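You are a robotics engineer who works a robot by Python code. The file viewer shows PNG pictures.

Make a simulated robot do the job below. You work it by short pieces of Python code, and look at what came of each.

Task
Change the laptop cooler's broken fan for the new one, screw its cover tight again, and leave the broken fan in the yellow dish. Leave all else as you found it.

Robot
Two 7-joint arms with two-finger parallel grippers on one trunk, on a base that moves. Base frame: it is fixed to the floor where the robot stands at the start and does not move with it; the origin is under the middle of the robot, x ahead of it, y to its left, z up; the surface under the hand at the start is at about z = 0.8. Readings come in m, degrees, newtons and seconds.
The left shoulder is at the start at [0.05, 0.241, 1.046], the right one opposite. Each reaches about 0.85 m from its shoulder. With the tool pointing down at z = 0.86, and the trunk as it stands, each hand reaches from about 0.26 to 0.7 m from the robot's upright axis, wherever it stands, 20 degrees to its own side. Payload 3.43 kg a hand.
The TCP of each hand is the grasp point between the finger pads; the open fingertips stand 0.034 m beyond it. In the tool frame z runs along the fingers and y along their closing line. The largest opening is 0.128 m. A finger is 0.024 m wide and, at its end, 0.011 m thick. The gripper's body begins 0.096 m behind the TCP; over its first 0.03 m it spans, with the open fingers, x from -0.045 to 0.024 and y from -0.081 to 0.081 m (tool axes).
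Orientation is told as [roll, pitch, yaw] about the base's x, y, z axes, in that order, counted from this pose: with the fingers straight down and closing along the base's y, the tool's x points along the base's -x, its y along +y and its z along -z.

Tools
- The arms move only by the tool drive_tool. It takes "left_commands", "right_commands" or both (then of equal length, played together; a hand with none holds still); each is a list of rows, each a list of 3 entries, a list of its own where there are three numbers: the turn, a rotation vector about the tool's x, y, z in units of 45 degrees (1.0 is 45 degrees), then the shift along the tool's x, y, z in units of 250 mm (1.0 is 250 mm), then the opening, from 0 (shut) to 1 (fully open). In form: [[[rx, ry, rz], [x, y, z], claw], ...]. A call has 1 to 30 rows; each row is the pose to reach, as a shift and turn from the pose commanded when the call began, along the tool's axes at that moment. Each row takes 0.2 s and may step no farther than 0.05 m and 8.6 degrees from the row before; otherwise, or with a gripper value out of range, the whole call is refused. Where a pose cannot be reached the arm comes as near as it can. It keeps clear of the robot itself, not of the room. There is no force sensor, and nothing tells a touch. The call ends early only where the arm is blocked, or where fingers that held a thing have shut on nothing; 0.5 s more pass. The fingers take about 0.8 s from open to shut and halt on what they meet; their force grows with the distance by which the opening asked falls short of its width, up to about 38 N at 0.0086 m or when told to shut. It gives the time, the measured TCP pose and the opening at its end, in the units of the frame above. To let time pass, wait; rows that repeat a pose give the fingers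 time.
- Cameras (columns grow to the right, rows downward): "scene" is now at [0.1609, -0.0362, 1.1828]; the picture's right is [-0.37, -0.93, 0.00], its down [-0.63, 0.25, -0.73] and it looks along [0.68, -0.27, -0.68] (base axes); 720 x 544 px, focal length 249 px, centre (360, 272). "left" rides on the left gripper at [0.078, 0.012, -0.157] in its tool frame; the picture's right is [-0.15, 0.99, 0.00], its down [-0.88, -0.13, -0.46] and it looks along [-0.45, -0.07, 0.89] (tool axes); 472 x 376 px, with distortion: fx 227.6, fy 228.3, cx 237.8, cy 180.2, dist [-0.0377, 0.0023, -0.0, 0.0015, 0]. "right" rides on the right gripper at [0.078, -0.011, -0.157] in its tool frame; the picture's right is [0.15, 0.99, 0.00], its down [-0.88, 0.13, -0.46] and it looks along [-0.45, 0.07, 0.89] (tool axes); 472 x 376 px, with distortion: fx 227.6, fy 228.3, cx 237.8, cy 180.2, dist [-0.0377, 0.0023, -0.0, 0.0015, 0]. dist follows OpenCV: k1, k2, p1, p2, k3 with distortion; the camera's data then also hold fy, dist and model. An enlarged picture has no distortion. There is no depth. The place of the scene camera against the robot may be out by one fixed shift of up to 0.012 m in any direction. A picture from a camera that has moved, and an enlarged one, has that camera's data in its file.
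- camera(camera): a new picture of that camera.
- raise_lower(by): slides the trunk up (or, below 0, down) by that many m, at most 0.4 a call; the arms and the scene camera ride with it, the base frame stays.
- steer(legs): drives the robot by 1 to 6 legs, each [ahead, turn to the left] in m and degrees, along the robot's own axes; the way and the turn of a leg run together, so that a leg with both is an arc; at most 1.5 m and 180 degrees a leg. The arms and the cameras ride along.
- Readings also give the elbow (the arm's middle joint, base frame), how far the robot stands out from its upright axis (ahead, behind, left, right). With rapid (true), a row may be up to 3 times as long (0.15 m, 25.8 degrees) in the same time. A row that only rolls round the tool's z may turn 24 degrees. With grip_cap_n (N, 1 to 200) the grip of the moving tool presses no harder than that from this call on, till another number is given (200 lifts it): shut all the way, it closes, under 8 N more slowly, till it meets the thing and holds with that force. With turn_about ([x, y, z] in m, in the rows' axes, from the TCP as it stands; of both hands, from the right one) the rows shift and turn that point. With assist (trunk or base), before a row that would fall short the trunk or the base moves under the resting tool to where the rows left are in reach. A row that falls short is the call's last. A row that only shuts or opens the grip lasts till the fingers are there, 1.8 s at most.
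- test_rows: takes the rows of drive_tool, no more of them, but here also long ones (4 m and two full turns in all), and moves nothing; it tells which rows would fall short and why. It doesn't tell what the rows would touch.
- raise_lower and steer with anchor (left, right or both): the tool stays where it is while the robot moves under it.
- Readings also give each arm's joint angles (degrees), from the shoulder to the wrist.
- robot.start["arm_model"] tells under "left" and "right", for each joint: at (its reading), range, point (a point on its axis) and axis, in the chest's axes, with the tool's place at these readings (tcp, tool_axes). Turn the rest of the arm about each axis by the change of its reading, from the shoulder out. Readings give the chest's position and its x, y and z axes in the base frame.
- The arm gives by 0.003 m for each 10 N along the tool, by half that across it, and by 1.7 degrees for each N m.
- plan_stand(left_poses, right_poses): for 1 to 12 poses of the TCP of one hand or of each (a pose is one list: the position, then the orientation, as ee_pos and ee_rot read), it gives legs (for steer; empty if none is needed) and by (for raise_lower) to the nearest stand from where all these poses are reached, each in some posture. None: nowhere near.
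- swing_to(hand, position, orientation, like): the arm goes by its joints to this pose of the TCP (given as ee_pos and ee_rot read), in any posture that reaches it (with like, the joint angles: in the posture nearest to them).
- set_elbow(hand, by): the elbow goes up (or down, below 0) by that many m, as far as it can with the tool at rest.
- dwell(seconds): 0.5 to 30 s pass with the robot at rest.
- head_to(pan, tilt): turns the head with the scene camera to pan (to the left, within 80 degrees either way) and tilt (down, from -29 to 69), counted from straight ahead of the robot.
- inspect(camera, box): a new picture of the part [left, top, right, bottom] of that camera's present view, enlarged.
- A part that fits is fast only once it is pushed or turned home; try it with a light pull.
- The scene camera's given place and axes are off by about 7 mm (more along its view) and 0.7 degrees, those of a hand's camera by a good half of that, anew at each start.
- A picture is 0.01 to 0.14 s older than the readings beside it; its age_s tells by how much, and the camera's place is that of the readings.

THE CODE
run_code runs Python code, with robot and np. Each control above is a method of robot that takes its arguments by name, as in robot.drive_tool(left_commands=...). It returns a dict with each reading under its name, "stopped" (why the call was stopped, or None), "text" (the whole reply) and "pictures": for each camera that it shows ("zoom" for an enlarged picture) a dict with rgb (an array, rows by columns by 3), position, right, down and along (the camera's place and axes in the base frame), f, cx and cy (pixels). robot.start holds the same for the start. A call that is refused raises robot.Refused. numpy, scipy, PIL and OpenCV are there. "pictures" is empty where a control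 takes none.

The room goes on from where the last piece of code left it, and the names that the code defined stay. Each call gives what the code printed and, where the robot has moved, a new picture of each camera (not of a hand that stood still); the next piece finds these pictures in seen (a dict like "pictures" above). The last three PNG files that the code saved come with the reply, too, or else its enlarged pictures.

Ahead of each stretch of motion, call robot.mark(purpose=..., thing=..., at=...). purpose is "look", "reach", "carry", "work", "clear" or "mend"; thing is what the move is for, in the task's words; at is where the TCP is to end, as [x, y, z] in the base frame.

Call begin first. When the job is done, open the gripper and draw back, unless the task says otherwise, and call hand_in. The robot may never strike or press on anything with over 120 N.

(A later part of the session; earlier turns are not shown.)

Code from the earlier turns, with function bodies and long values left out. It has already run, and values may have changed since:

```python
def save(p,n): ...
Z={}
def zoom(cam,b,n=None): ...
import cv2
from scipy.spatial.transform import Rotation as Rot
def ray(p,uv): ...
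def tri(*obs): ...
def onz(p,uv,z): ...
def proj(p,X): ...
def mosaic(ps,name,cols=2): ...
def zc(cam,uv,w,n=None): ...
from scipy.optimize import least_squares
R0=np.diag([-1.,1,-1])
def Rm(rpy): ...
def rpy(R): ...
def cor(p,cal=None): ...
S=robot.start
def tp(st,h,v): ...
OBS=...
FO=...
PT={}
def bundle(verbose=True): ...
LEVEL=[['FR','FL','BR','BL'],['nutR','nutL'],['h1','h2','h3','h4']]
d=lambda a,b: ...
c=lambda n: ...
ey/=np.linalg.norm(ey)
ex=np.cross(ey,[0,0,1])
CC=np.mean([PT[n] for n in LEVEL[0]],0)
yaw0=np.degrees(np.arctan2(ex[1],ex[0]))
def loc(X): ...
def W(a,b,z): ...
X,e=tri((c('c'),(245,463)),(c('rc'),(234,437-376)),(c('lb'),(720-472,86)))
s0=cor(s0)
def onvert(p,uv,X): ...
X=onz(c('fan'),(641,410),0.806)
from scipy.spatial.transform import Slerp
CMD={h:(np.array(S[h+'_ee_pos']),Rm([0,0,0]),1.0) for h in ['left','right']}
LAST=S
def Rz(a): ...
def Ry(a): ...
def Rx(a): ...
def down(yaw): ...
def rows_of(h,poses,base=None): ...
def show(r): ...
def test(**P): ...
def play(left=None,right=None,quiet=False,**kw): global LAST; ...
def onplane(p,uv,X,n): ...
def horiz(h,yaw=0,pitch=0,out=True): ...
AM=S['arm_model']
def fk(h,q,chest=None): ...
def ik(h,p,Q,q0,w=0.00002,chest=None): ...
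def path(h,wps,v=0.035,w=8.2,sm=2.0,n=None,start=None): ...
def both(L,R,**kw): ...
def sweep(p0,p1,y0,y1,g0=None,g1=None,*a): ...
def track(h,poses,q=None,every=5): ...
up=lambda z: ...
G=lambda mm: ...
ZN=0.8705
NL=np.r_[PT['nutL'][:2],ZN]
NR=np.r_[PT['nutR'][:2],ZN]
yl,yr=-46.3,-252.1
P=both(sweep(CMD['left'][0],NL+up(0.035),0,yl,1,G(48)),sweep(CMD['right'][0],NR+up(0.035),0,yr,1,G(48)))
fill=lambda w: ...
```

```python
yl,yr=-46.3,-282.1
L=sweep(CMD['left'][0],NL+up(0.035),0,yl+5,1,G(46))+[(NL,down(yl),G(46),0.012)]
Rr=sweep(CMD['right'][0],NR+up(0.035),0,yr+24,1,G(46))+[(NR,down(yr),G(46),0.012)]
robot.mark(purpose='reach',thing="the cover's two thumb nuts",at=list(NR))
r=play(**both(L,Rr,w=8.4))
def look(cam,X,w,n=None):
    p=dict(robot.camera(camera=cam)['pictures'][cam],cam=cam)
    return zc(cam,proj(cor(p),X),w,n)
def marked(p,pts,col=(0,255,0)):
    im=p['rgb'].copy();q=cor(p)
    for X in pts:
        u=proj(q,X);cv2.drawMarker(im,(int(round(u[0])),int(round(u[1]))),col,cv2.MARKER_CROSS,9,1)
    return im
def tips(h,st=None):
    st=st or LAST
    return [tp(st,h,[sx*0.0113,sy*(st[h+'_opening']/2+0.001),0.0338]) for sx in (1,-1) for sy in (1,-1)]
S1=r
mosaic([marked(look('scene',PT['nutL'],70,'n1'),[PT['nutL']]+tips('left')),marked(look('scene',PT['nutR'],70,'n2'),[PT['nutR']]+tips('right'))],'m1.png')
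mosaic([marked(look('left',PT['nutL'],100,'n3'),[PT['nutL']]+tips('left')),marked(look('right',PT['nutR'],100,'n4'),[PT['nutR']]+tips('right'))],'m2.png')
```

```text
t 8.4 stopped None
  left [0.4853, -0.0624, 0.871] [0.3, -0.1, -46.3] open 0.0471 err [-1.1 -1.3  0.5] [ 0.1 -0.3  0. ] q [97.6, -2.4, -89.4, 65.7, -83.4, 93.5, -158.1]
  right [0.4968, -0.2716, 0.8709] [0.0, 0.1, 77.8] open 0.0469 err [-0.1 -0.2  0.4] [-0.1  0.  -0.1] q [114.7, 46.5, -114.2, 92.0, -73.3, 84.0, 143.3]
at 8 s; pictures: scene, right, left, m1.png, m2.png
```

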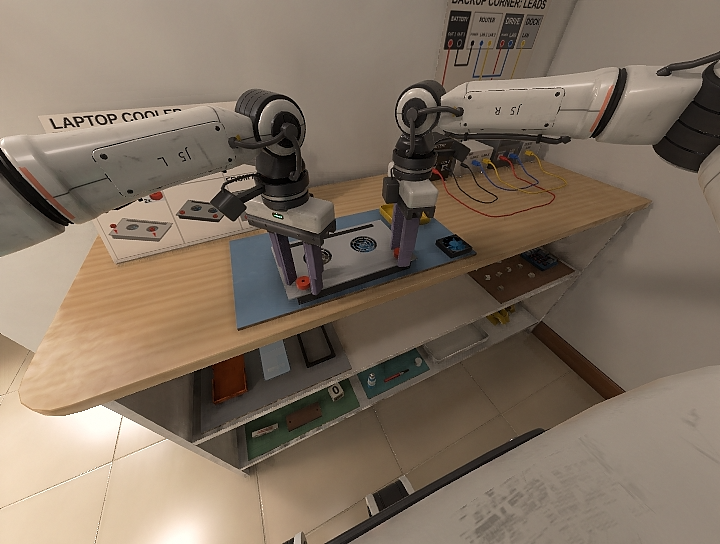

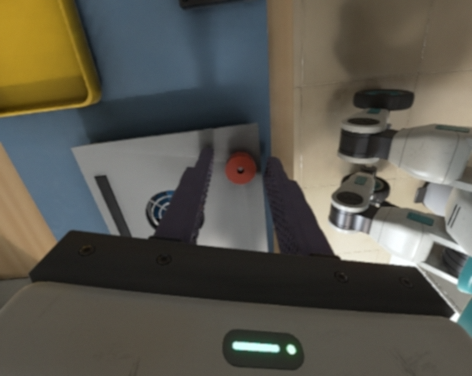

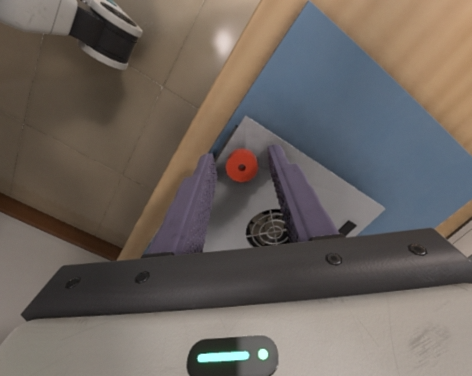

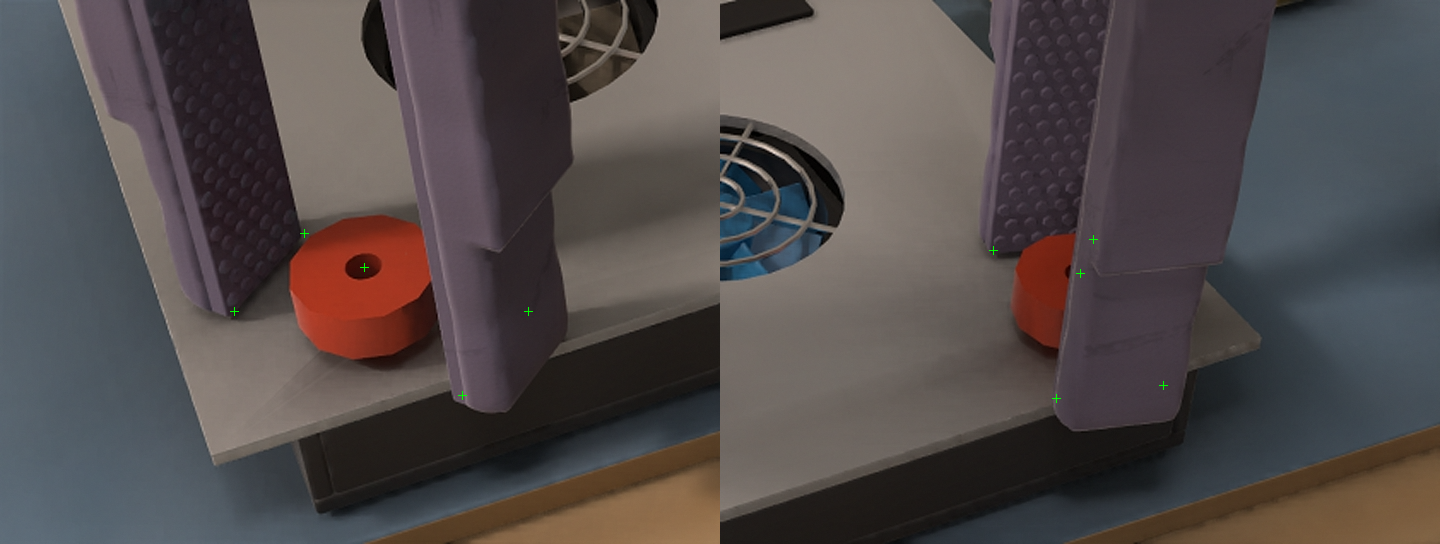

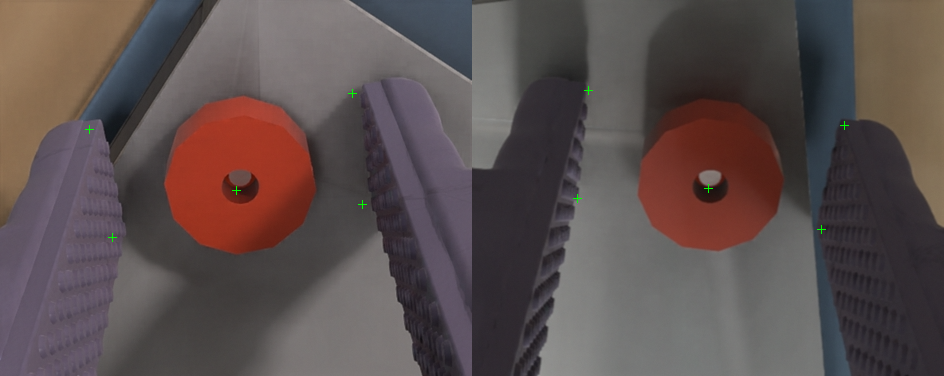

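```python
for h,ns in [('left',[('la',S),('n3',S1)]),('right',[('ra',S),('n4',S1)])]:
    for n,st in ns:
        p=Z[n];Q=Rm(st[h+'_ee_rot']);print(h,n,Q.T@(p['position']-st[h+'_ee_pos']),Q.T@p['along'],Q.T@p['right'],p['f'],p['cx'],p['cy'])
print(S1['text'])
print(Z['n1']['position'])
print(onz(c('n3'),(240.5,186),0.8485),onz(c('n4'),(711-472,186),0.8485))
print(tri((c('n3'),(240.5,186)),(c('n1'),(363,266))))
for uv in [(103,120),(366,82)]: print(Rm(S1['left_ee_rot']).T@(onz(c('n3'),uv,0.8372)-S1['left_ee_pos']))
for uv in [(586-472,81),(846-472,120)]: print(Rm(S1['right_ee_rot']).T@(onz(c('n4'),uv,0.8371)-S1['right_ee_pos']))
r=robot.camera(camera='left');print(r['text'])
```

```text
left la [ 0.0776  0.0099 -0.1573] [-0.4536 -0.0665  0.8888] [-0.1467  0.9892 -0.0008] 1208.7 1328.4 50.2
left n3 [ 0.0774  0.0126 -0.1571] [-0.4485 -0.0686  0.891 ] [-0.1491  0.9887  0.001 ] 1069.8 221.1 245.5
right ra [ 0.0758 -0.0115 -0.1559] [-0.45    0.065   0.8907] [0.146  0.9893 0.0015] 1324.0 575.5 365.2
right n4 [ 0.077  -0.0126 -0.1549] [-0.4514  0.0671  0.8898] [ 0.1455  0.9894 -0.0007] 1070.1 225.8 231.4
time: 8.4
left_ee_pos: [0.4853, -0.0624, 0.871]
left_ee_rot: [0.3, -0.1, -46.3]
left_opening: 0.0471
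left_joint angles: [97.6, -2.4, -89.4, 65.7, -83.4, 93.5, -158.1]
left_elbow: [0.3532, 0.2071, 1.0868]
right_ee_pos: [0.4968, -0.2716, 0.8709]
right_ee_rot: [0.0, 0.1, 77.8]
right_opening: 0.0469
right_joint angles: [114.7, 46.5, -114.2, 92.0, -73.3, 84.0, 143.3]
right_elbow: [0.2592, -0.454, 1.133]
left joints allow a turn about the tool's z of: [10.0, -340.0]
right joints allow a turn about the tool's z of: [30.0, -310.0]
trunk travel left (down, up): [-0.217, 0.184]
robot x, y, heading: [0.0, 0.0006, -0.2]
stands out: [0.566, 0.28, 0.294, 0.525]
chest position: [0.0007, -0.0008, 1.0449]
chest axes: [[1.0, 0.0, 0.0], [0.0, 1.0, 0.0], [0.0, 0.0, 1.0]]
head pan, tilt: [-21.7, 42.8]
[ 0.1609 -0.0362  1.1822]
[ 0.4866 -0.0601  0.8485] [ 0.4964 -0.2717  0.8485]
(array([ 0.4869, -0.0607,  0.848 ]), array([0.0004, 0.0004]))
[ 0.0128 -0.0216  0.0337]
[0.013  0.0273 0.0339]
[ 0.0131 -0.025   0.0338]
[0.0123 0.0247 0.0338]
taken
at 8 s; pictures: none, as the robot has not moved
```

```python
OFF={'left':np.array([0.0775,0.0115,-0.1567]),'right':np.array([0.0775,-0.0115,-0.1567])}
def camaxes(h):
    s=1 if h=='left' else -1
    al=np.array([-0.4515,-0.0668*s,0.8898]);al/=np.linalg.norm(al);ri=np.array([-0.1463*s,0.9892,0]);ri-=al*(ri@al);ri/=np.linalg.norm(ri)
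    return np.c_[ri,np.cross(al,ri),al]
def toolpose(p,h=None):
    h=h or p['cam'];Q=Rot.from_matrix(np.c_[p['right'],p['down'],p['along']]@camaxes(h).T).as_matrix()
    return p['position']-Q@OFF[h],Q
def clean(st,pl=None,pr=None):
    st=dict(st)
    for h,p in [('left',pl),('right',pr)]:
        if p is None: p=robot.camera(camera=h)['pictures'][h]
        a,Q=toolpose(p,h);DEV[h].append(Q.T@(a-st[h+'_ee_pos']));st[h+'_ee_pos']=a;st[h+'_ee_rot']=rpy(Q)
    return st
DEV={'left':[],'right':[]}
Sc=clean(S,Z['la'],Z['ra']);S1c=clean(S1,Z['n3'],Z['n4']);show(Sc);show(S1c)
FO=[f[:5]+(Sc,) for f in FO]+[('n3',(103,120),'left',1,-1,S1c),('n3',(366,82),'left',1,1,S1c),('n4',(586-472,81),'right',1,-1,S1c),('n4',(846-472,120),'right',1,1,S1c),('n1',(227,316),'left',1,1,S1c),('n1',(454,401),'left',1,-1,S1c)]
OBS['nutL']+=[('n3',(240.5,186))];OBS['nutR']+=[('n4',(711-472,186))]
bundle()
```

```text
t 0.0 stopped None
  left [0.4322 0.0878 0.9914] [ 0.0283 -0.034  -0.023 ] open 0.1278 err [-54.2 149.  120.9] [ 0.  -0.  46.3] q [101.3, 23.6, -71.3, 93.0, -77.5, 112.3, -106.4]
  right [ 0.4688 -0.364   0.9974] [-0.0017 -0.0051 -0.0191] open 0.1281 err [-28.1 -92.6 126.9] [  0.   -0.  -77.9] q [107.2, 56.6, -79.7, 85.7, -81.6, 115.2, -148.1]
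t 8.4 stopped None
  left [ 0.4856 -0.0615  0.8711] [  0.2645   0.0769 -46.4598] open 0.0471 err [-0.8 -0.4  0.6] [ 0.2 -0.1 -0.2] q [97.6, -2.4, -89.4, 65.7, -83.4, 93.5, -158.1]
  right [ 0.4979 -0.2714  0.8691] [ 0.0414  0.108  77.752 ] open 0.0469 err [ 1.   0.  -1.4] [-0.1  0.1 -0.1] q [114.7, 46.5, -114.2, 92.0, -73.3, 84.0, 143.3]
FR s3 [ 0.3 -0.2]; FR rb [ 0.4 -0.1]; FR la [-0.1  0.3]; FL c [0.  0.5]; FL rc [-0.2  0.3]; BR s2 [-0.1 -0. ]; BR rd [-0.1 -0.1]; BL s1 [ 0.1 -0.2]; BL ld [ 0.2 -0.2]; nutR s3 [ 0.1 -0.1]; nutR rb [0.3 0.1]; nutR la [ 0.  -0.1]; nutR n4 [-0.1 -0.2]; nutL c [0.2 0.3]; nutL rc [ 0.2 -0. ]; nutL n3 [0.3 0.3]; hub fan [0.2 0.1]; hub ra [0.1 0.2]; h1 fan [-0.2 -0. ]; h1 ra [-0.1 -0.1]; h2 fan [-0.  -0.2]; h2 ra [ 0.  -0.1]; h3 fan [0.  0.1]; h3 ra [-0.   0.1]; h4 fan [-0.1 -0.1]; h4 ra [-0.1 -0.1]; F f1 [-0.5 -0.1]; F f1 [0.5 0.1]; F f1 [-0.6  0.4]; F f2 [-0.  -0.2]; F f3 [-0.1 -0.1]; F f3 [-0.  -0.3]; F ra [ 0.  -0.1]; F ra [-0.3  1.1]; F rb [-0.  -0.3]; F rb [ 0.  -0.8]; F lb [ 0. -0.]; F lb [-0.  -0.6]; F lc [-0.  0.]; F lc [-0.1 -0.4]; F n3 [-0.4 -0. ]; F n3 [-0.4  0.5]; F n4 [0.1 0.5]; F n4 [-0.9 -0.3]; F n1 [-0.3 -0.1]; F n1 [-0.1 -0.1]; 
scene [ 4.4191  9.8287 -7.5857] [-0.7119  0.5107  0.0082]
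left [-3.0249 -0.2235  2.8492] [ 0.1863 -0.1053 -0.3681]
right [-2.7591 -2.3026 -2.4395] [0.0933 0.3129 0.1983]
fw [ 0.0009  0.001  -0.0002] cost 16.235350889534974
FR [ 0.4803 -0.3076  0.8335]
FL [ 0.4662 -0.0276  0.8337]
BR [ 0.6494 -0.2985  0.8336]
BL [ 0.6363 -0.0194  0.8336]
nutR [ 0.4973 -0.2715  0.849 ]
nutL [ 0.4864 -0.0618  0.849 ]
hub [ 0.5062 -0.4269  0.8205]
h1 [ 0.4801 -0.4032  0.8211]
h2 [ 0.4822 -0.4533  0.8211]
h3 [ 0.5323 -0.4512  0.8211]
h4 [ 0.5301 -0.4009  0.8211]
at 8 s; pictures: none, as the robot has not moved
```

```python
def hold(h,g,n=1): return [(CMD[h][0],CMD[h][1],g)]*n
def nutpics(tag,w=60):
    ims=[marked(look('scene',PT[n],w,tag+n),[PT[n]]) for n in ['nutL','nutR']]
    mosaic(ims,'m1.png')
    mosaic([zc(h,(240,168),80,tag+h) for h in ['left','right']],'m2.png')
robot.mark(purpose='work',thing="unscrew the cover's thumb nuts",at=list(NR))
play(left=hold('left',0),right=hold('right',0))
nutpics('g0')
play(**both(sweep(NL,NL,yl,yl+120),sweep(NR,NR,yr,yr+120),w=16));yl+=120;yr+=120
nutpics('g1')
```

```text
t 9.3 stopped None
  left [0.4854, -0.0624, 0.8712] [0.3, -0.1, -46.3] open 0.0257 err [-1.  -1.3  0.7] [ 0.1 -0.3  0. ] q [97.6, -2.4, -89.3, 65.7, -83.4, 93.5, -158.1]
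  right [0.4964, -0.2715, 0.8709] [0.2, 0.0, 77.9] open 0.025 err [-0.5 -0.1  0.4] [ 0.   0.2 -0. ] q [114.7, 46.5, -114.1, 91.9, -73.3, 84.1, 143.2]
t 11.6 stopped None
  left [0.4854, -0.0621, 0.8715] [0.1, -0.1, 73.8] open 0.0257 err [-1. -1.  1.] [0.1 0.1 0.1] q [101.1, -2.6, -94.8, 65.3, -77.6, 90.1, -38.8]
  right [0.4965, -0.2712, 0.8712] [0.3, 0.1, -162.3] open 0.025 err [-0.4  0.2  0.7] [-0.3 -0.2 -0.2] q [110.4, 47.6, -107.8, 92.2, -76.7, 87.2, 24.4]
at 12 s; pictures: scene, right, left, m1.png, m2.png
```

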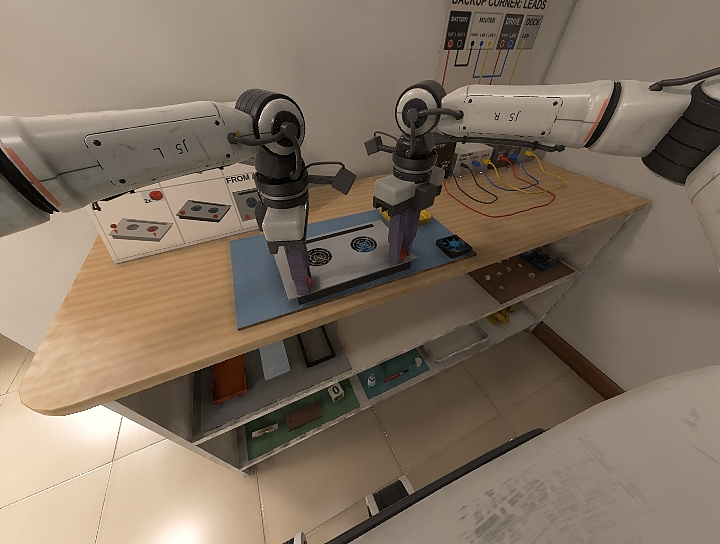

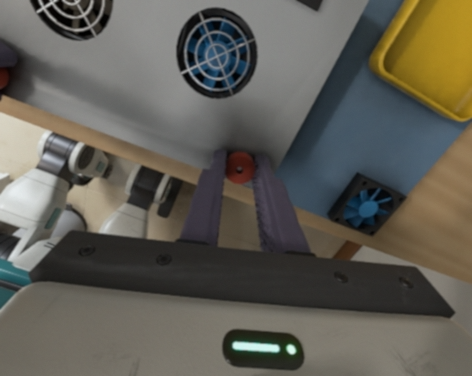

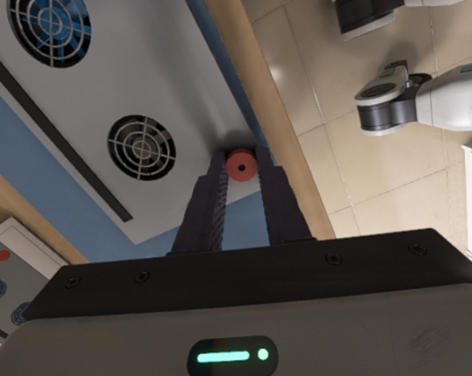

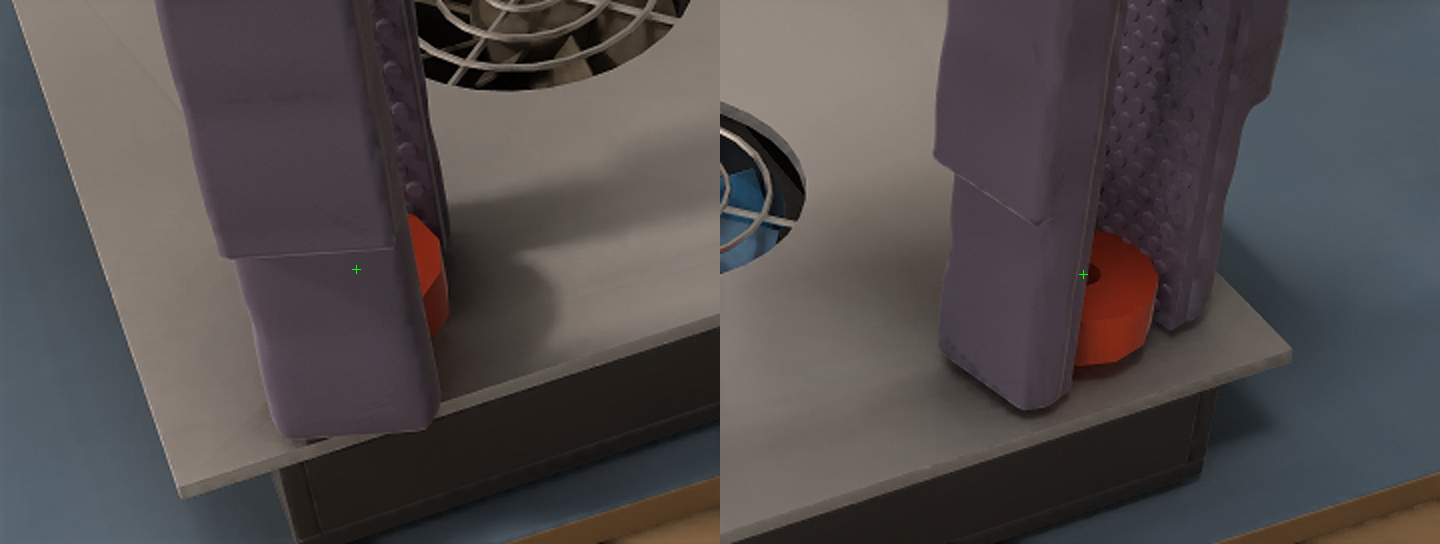

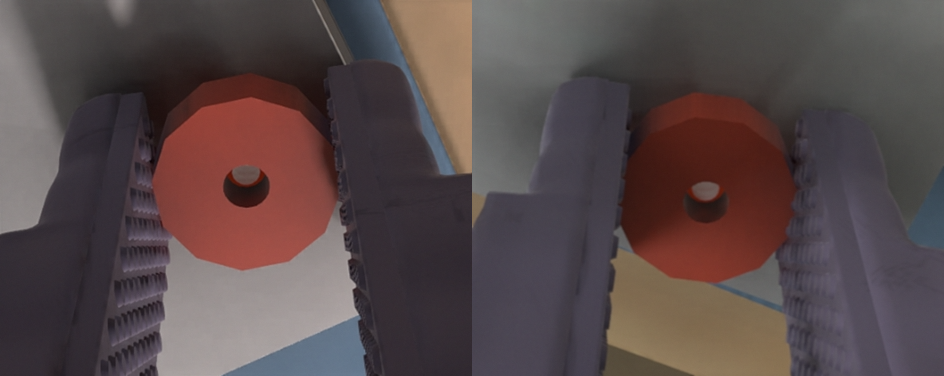

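```python
def crop(p,uv,w,s=4):
    im=p['rgb'] if isinstance(p,dict) else p
    return cv2.resize(im[int(uv[1]-w):int(uv[1]+w),int(uv[0]-w):int(uv[0]+w)],None,fx=s,fy=s,interpolation=cv2.INTER_CUBIC)
mosaic([crop(Z[t+h],(240,188),110,2) for h in ['left','right'] for t in ['g0','g1']],'m1.png')
mosaic([crop(Z[t+h],(240,193),40,6) for h in ['left','right'] for t in ['g0','g1']],'m2.png')
for h in ['left','right']:
    for t in ['g0','g1']: a,Q=toolpose(Z[t+h]);print(h,t,a,rpy(Q))
zoom('scene',[85,150,275,265],'card2')
```

```text
left g0 [ 0.4857 -0.0614  0.8714] [  0.2819   0.068  -46.4769]
left g1 [ 0.486  -0.0619  0.8703] [ 0.1855  0.0012 73.7486]
right g0 [ 0.4974 -0.2713  0.8691] [ 0.1486  0.1014 77.758 ]
right g1 [ 0.4976 -0.2714  0.8699] [   0.2301    0.0787 -162.2771]
at 12 s; pictures: m1.png, m2.png, card2.png
```

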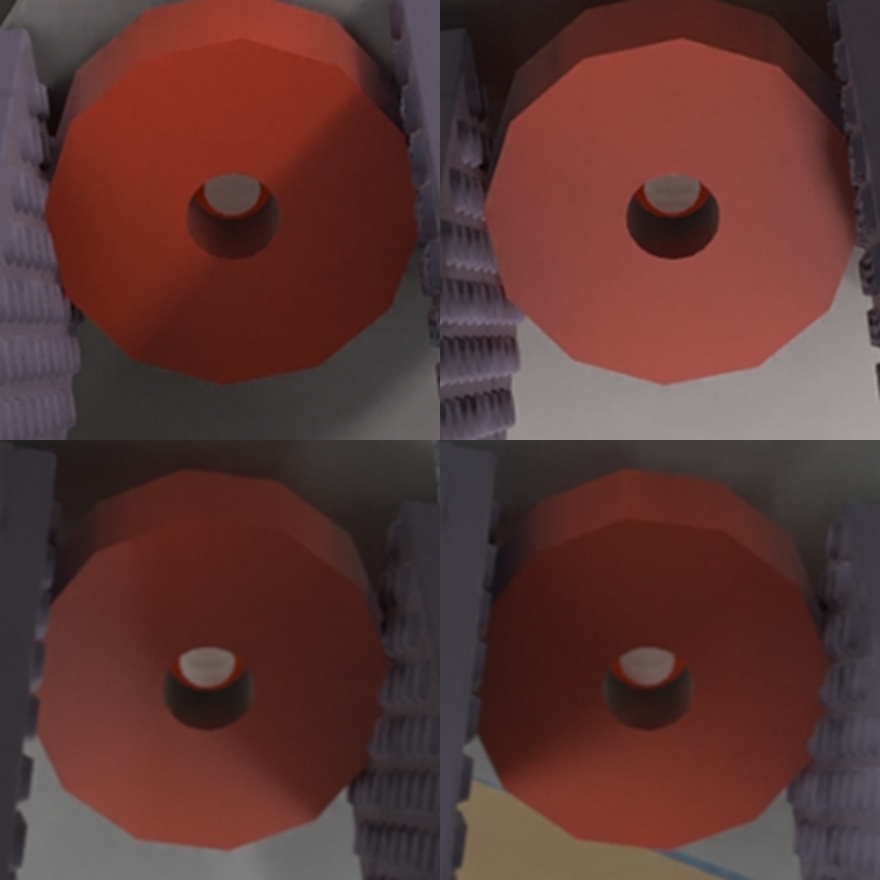

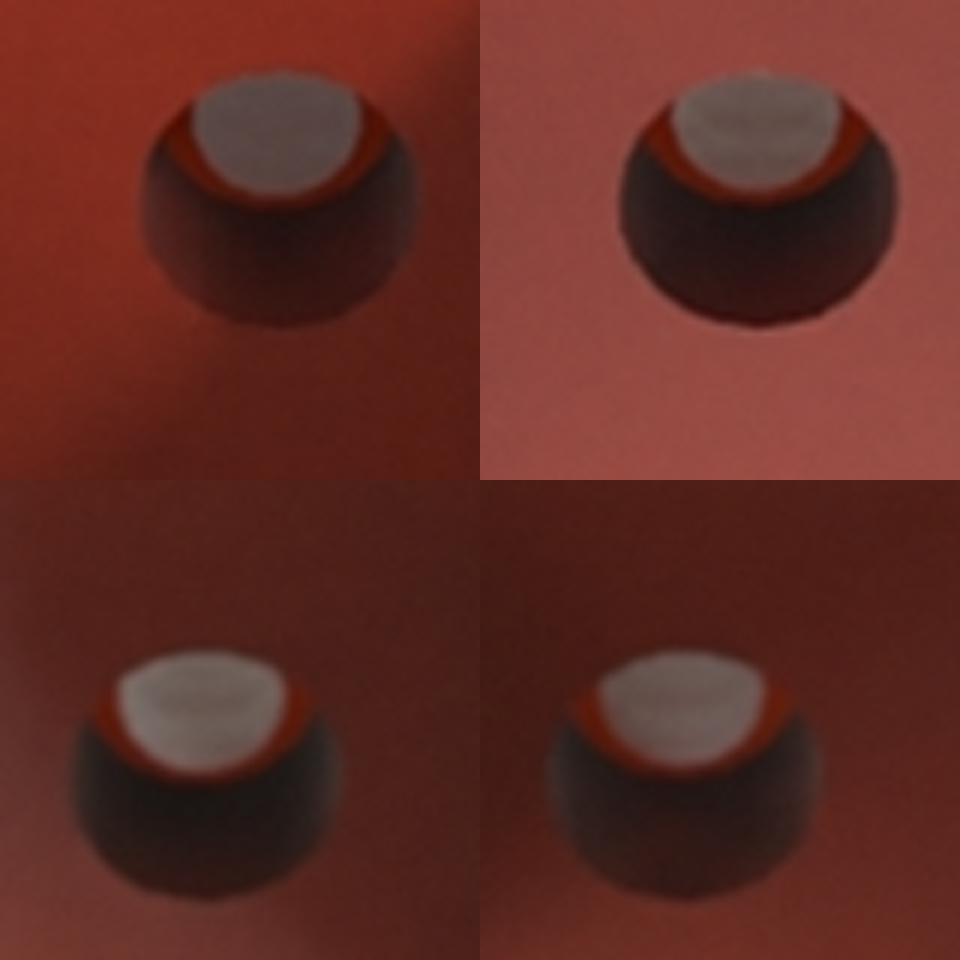

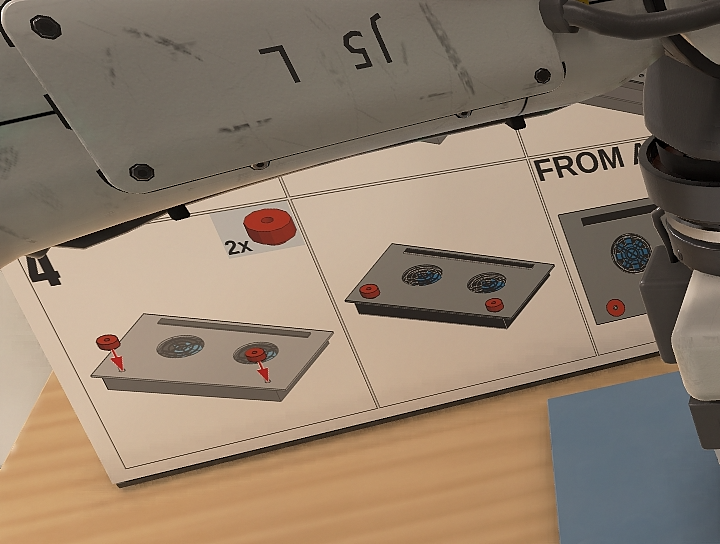

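```python
print([l for l in LAST['text'].split('\n') if 'allow' in l])
dz=0.0018
try:
    play(**both(sweep(NL,NL+up(dz),yl,yl+180),sweep(NR,NR+up(dz),yr,yr+180),w=22));yl+=180;yr+=180
    nutpics('g2')
    mosaic([crop(Z[t+h],(240,193),40,5) for h in ['left','right'] for t in ['g0','g1','g2']],'m3.png',3)
    print([l for l in LAST['text'].split('\n') if 'allow' in l])
except robot.Refused as e: print(e)
```

```text
["left joints allow a turn about the tool's z of: [130.0, -220.0]", "right joints allow a turn about the tool's z of: [150.0, -190.0]"]
t 14.2 stopped None
  left [0.4858, -0.0613, 0.8726] [0.1, -0.1, -106.4] open 0.0257 err [-0.6 -0.2  0.3] [-0.1 -0.1 -0.1] q [108.3, -3.4, -105.7, 66.1, -66.4, 82.6, 139.1]
  right [0.4962, -0.2718, 0.8722] [0.1, 0.2, 17.8] open 0.025 err [-0.7 -0.4 -0.1] [ 0.   0.2 -0.1] q [103.9, 48.7, -98.5, 92.0, -80.7, 91.7, -154.9]
["left joints allow a turn about the tool's z of: [310.0, -40.0]", "right joints allow a turn about the tool's z of: [330.0, -10.0]"]
at 14 s; pictures: scene, right, left, m1.png, m2.png, m3.png
```

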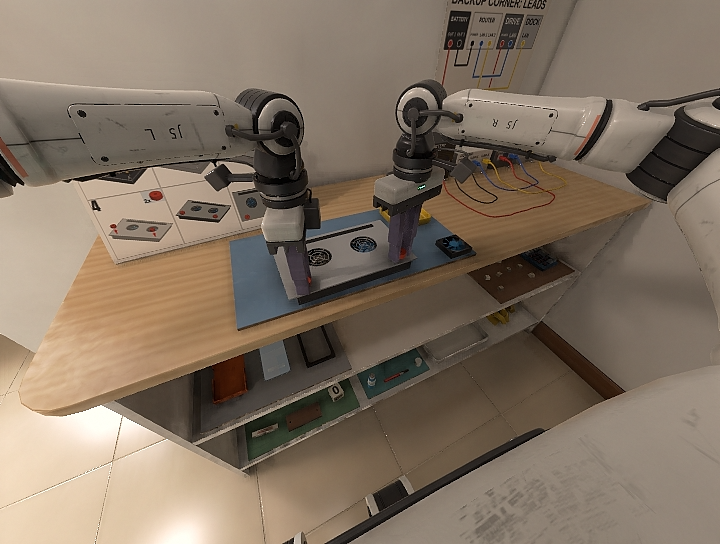

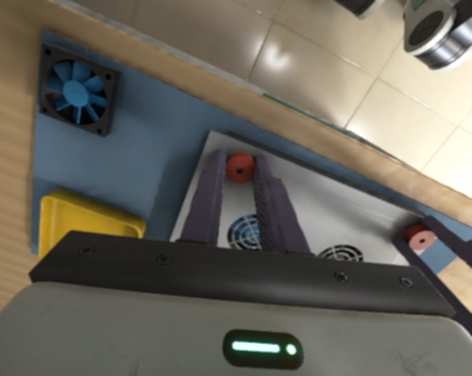

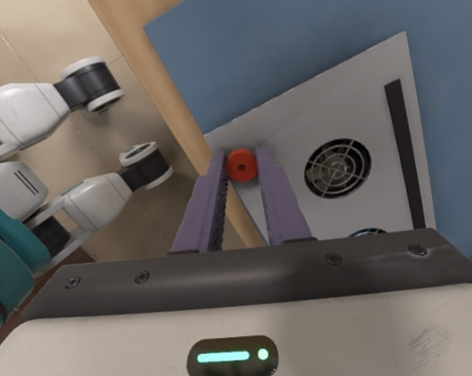

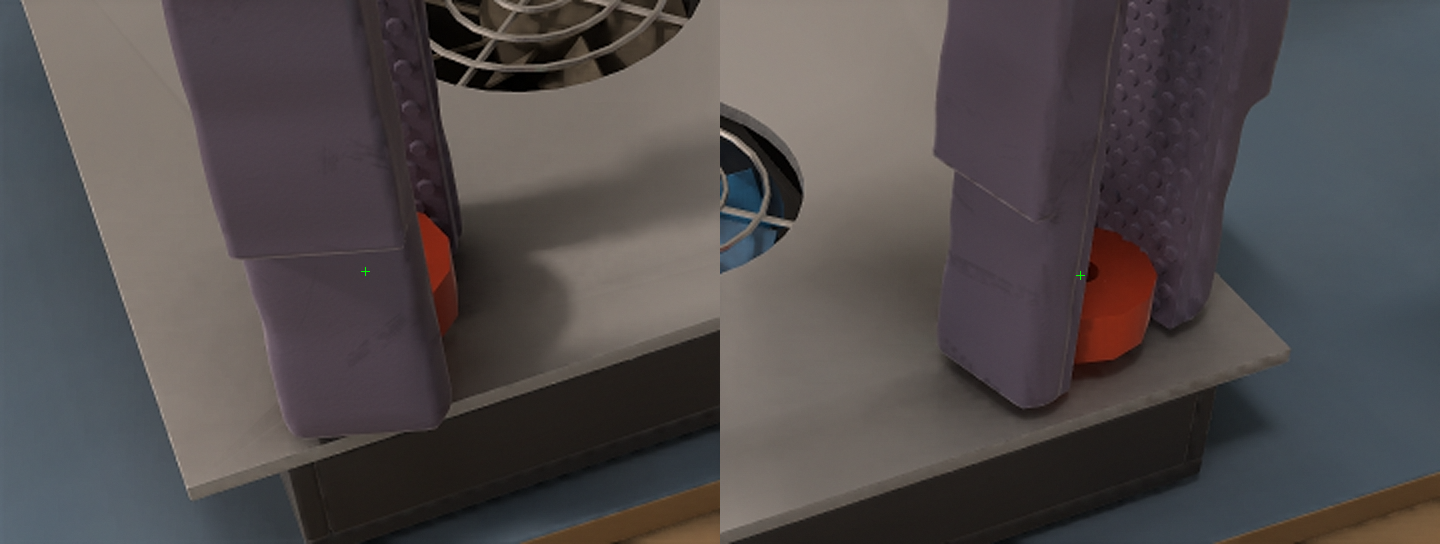

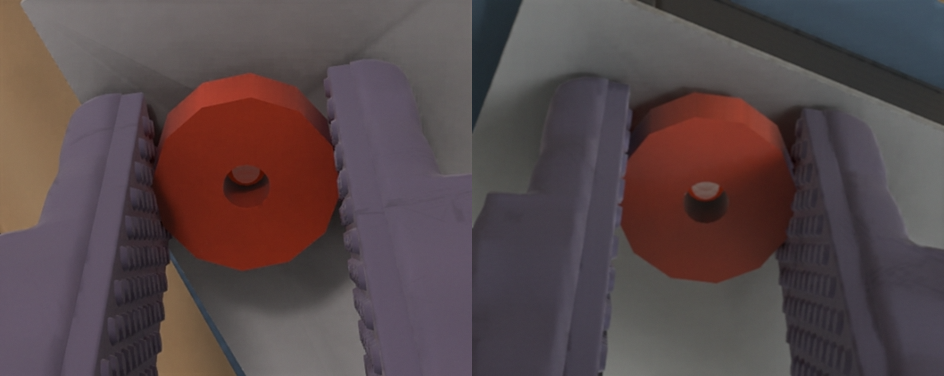

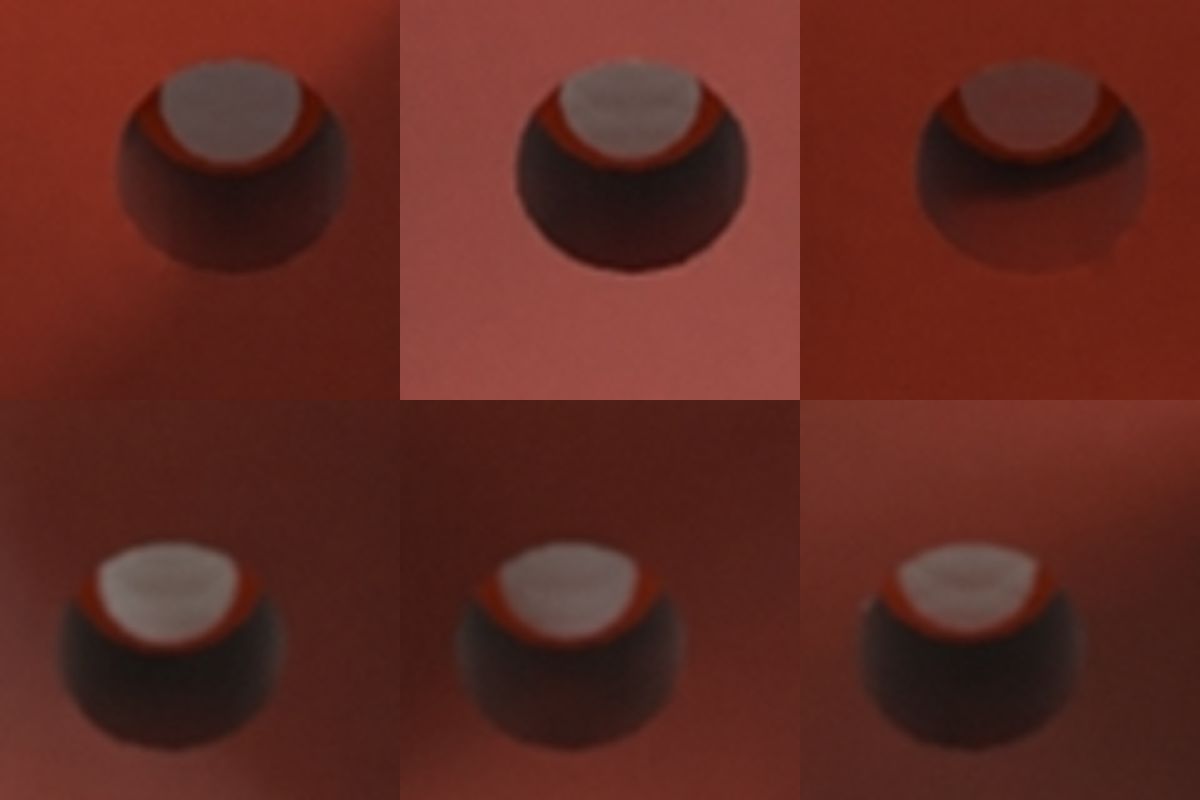

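```python
turned=300;PITCH=0.001
def stroke(tag):
    global yl,yr,turned
    z0=turned/360*PITCH;z1=(turned+300)/360*PITCH+0.001
    P=both(sweep(CMD['left'][0],NL+up(z0),yl,yl-300),sweep(CMD['right'][0],NR+up(z0),yr,yr-300),w=23)
    for h in P: P[h]=hold(h,G(37))+[(p,Q,G(37)) for p,Q,g in P[h]];P[h].append((P[h][-1][0],P[h][-1][1],0))
    r=play(**P);yl-=300;yr-=300
    if r['stopped']: return
    nutpics(tag+'a')
    play(**both(sweep(NL+up(z0),NL+up(z1),yl,yl+300),sweep(NR+up(z0),NR+up(z1),yr,yr+300),w=23));yl+=300;yr+=300;turned+=300
    nutpics(tag)
    mosaic([crop(Z[t+h],(240,193),40,5) for h in ['left','right'] for t in ['g0',tag+'a',tag]],'m3.png',3)
stroke('g3')
```

```text
t 19.3 stopped None
  left [0.4862, -0.0614, 0.873] [0.1, 0.1, -46.4] open 0.0252 err [-0.2 -0.3  1.7] [ 0.1 -0.  -0.1] q [97.2, -2.5, -88.7, 65.3, -83.9, 94.1, -158.3]
  right [0.4966, -0.2716, 0.8717] [0.1, -0.1, 77.8] open 0.0258 err [-0.3 -0.2  0.4] [ 0.1  0.1 -0.1] q [114.3, 46.6, -113.6, 92.1, -73.7, 84.2, 143.4]
t 23.4 stopped None
  left [0.4865, -0.0623, 0.8728] [-0.2, 0.0, -106.4] open 0.0252 err [ 0.1 -1.2 -0.4] [ 0.1  0.2 -0.1] q [108.4, -4.0, -105.9, 65.1, -65.8, 83.1, 138.7]
  right [0.4975, -0.2708, 0.8735] [0.0, 0.2, 18.2] open 0.0258 err [0.6 0.6 0.3] [-0.1  0.2  0.3] q [104.0, 48.5, -98.5, 91.7, -80.6, 91.9, -155.4]
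at 23 s; pictures: scene, m1.png, m2.png, m3.png
```

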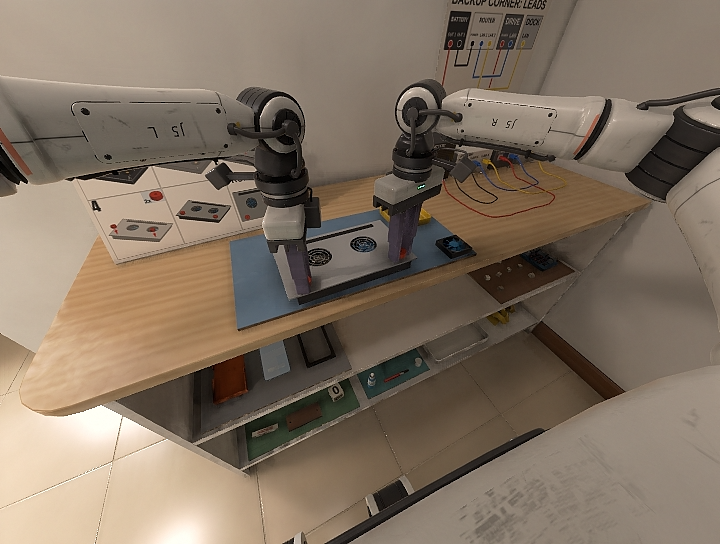

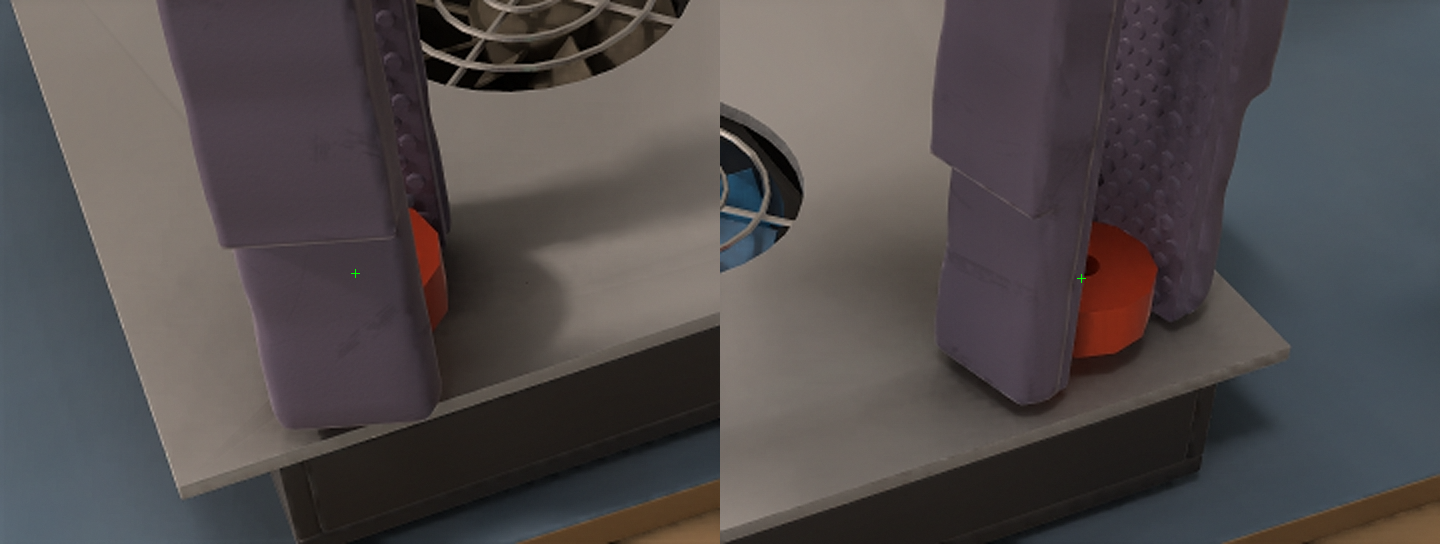

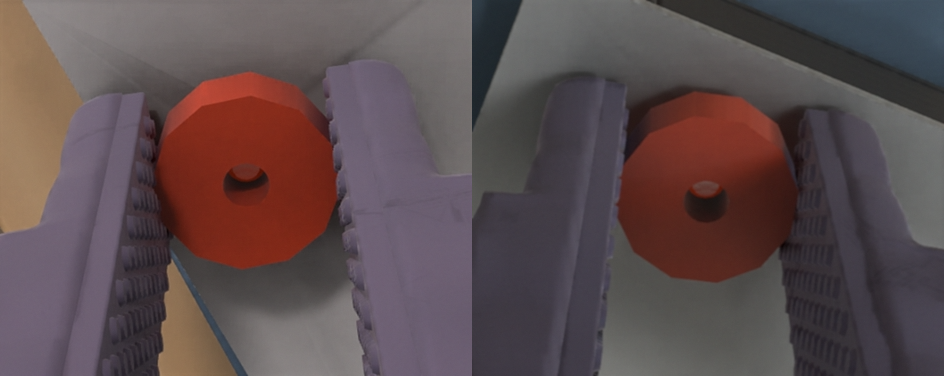

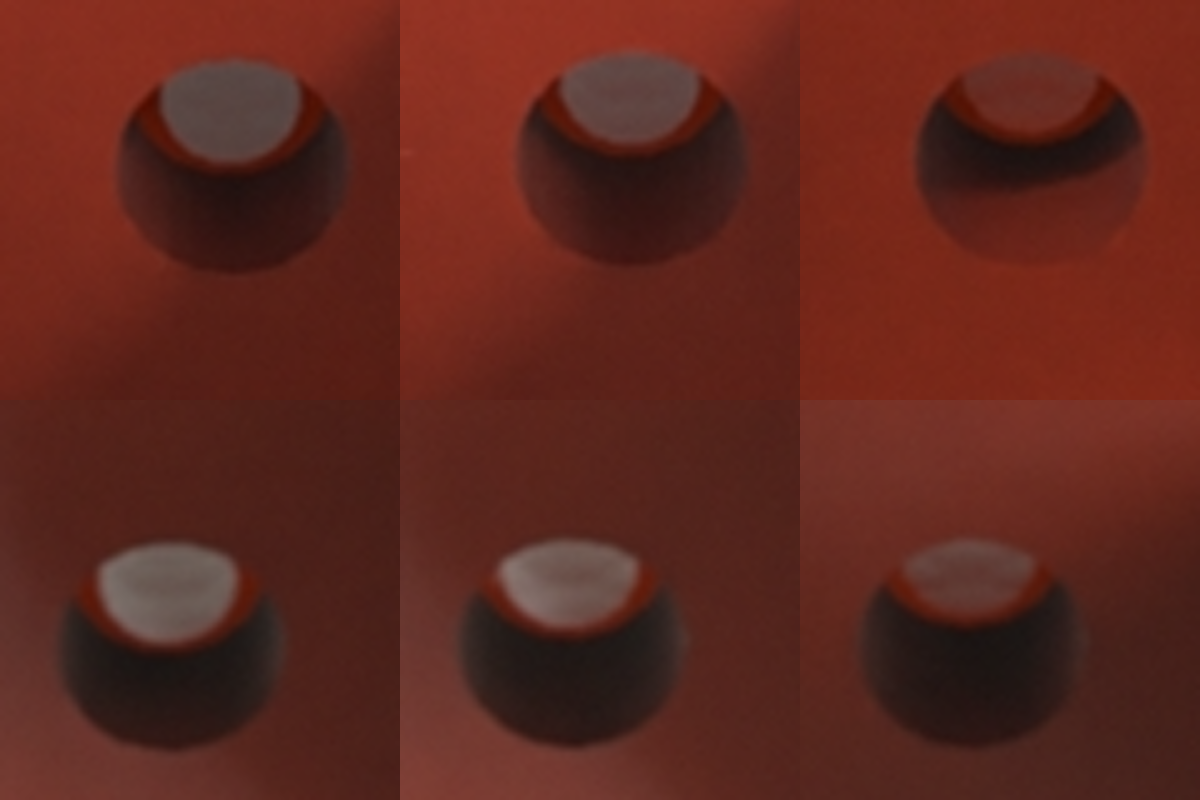

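```python
stroke('g4')
```

```text
t 28.8 stopped None
  left [0.4868, -0.0619, 0.872] [-0.1, 0.0, -46.1] open 0.0242 err [ 0.4 -0.8 -0.2] [-0.1  0.1  0.2] q [97.3, -2.2, -88.6, 65.7, -83.8, 93.9, -157.9]
  right [0.496, -0.2715, 0.8741] [-0.4, -0.2, 77.7] open 0.0247 err [-0.9 -0.1  1.9] [ 0.1 -0.4 -0.2] q [116.2, 46.3, -115.7, 92.5, -72.7, 83.1, 143.4]
t 32.8 stopped None
  left [0.4867, -0.0612, 0.8734] [-0.1, 0.0, -106.2] open 0.0242 err [ 0.3 -0.1 -0.6] [0.  0.1 0.1] q [107.5, -3.5, -104.3, 65.5, -67.6, 83.9, 139.4]
  right [0.4979, -0.2703, 0.8735] [-0.2, 0.0, 17.8] open 0.0246 err [ 1.   1.1 -0.5] [-0.2 -0.1 -0.1] q [103.9, 48.6, -98.0, 92.0, -80.9, 92.3, -155.0]
at 33 s; pictures: scene, m1.png, m2.png, m3.png
```

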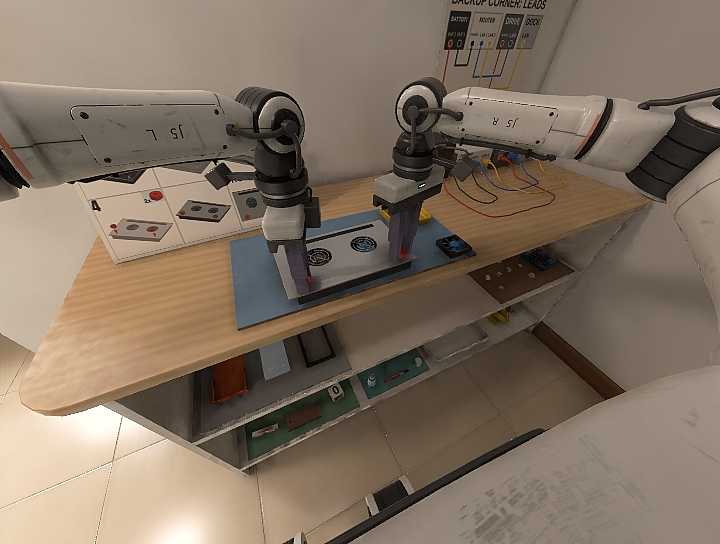

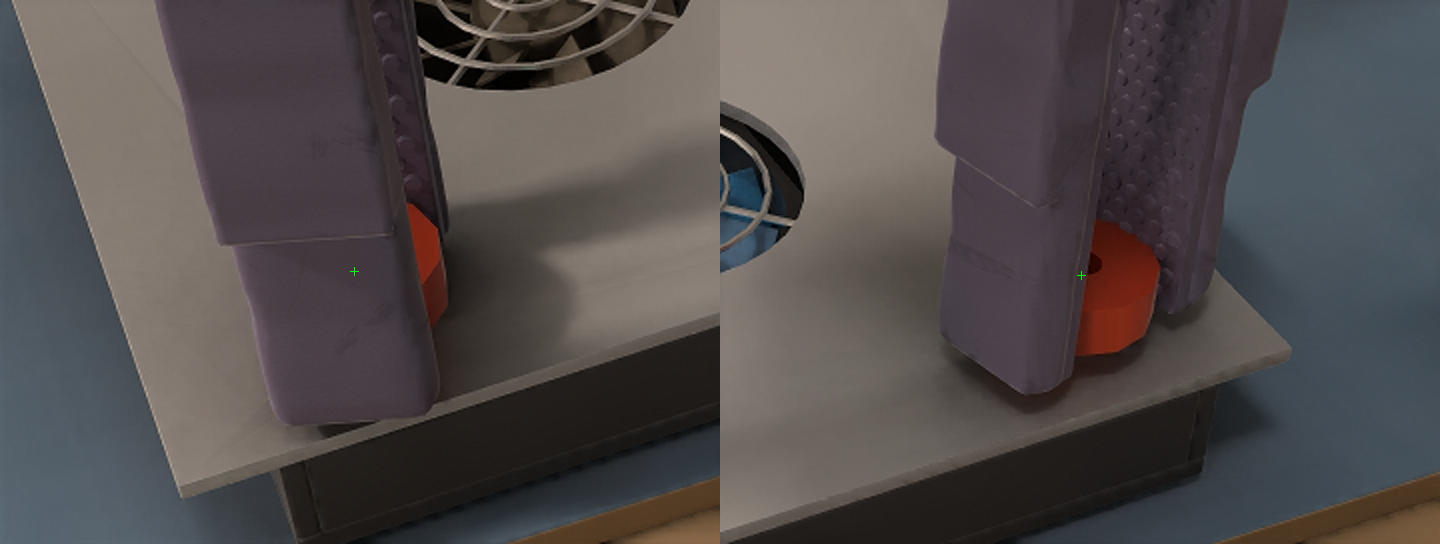

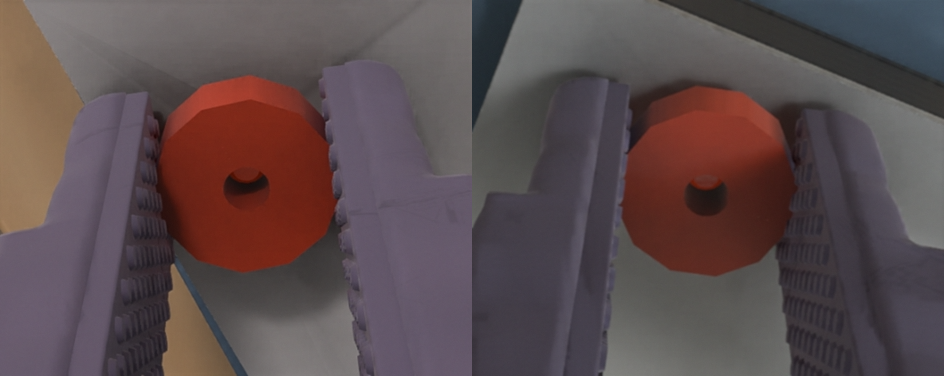

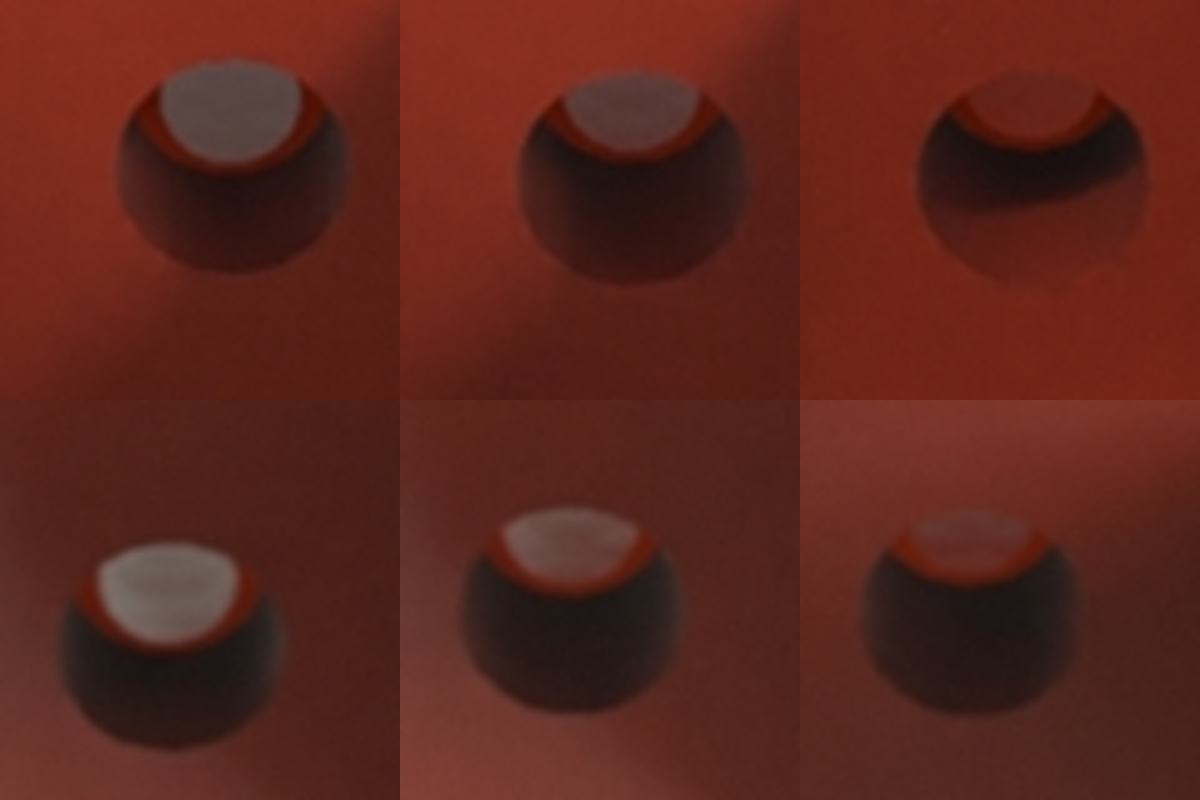

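```python
def shift(h,d,g=None,v=0.002): return [(CMD[h][0]+d,None,g,v)]
play(**both(shift('left',up(0.003)),shift('right',up(0.003)),sm=1))
nutpics('g5')
mosaic([crop(Z[t+h],(240,193),40,5) for h in ['left','right'] for t in ['g4a','g4','g5']],'m3.png',3)
```

```text
t 34.2 stopped None
  left [0.4866, -0.0625, 0.8771] [-0.6, -0.2, -106.3] open 0.0242 err [ 0.2 -1.4  0.1] [-0.   0.6 -0. ] q [107.5, -3.6, -104.0, 64.7, -67.1, 84.7, 138.7]
  right [0.4969, -0.2716, 0.8781] [-0.1, 0.1, 17.8] open 0.0246 err [-0.  -0.2  1.1] [-0.1  0.1 -0.1] q [104.1, 48.6, -97.8, 91.9, -80.6, 92.6, -155.0]
at 34 s; pictures: scene, left, m1.png, m2.png, m3.png
```

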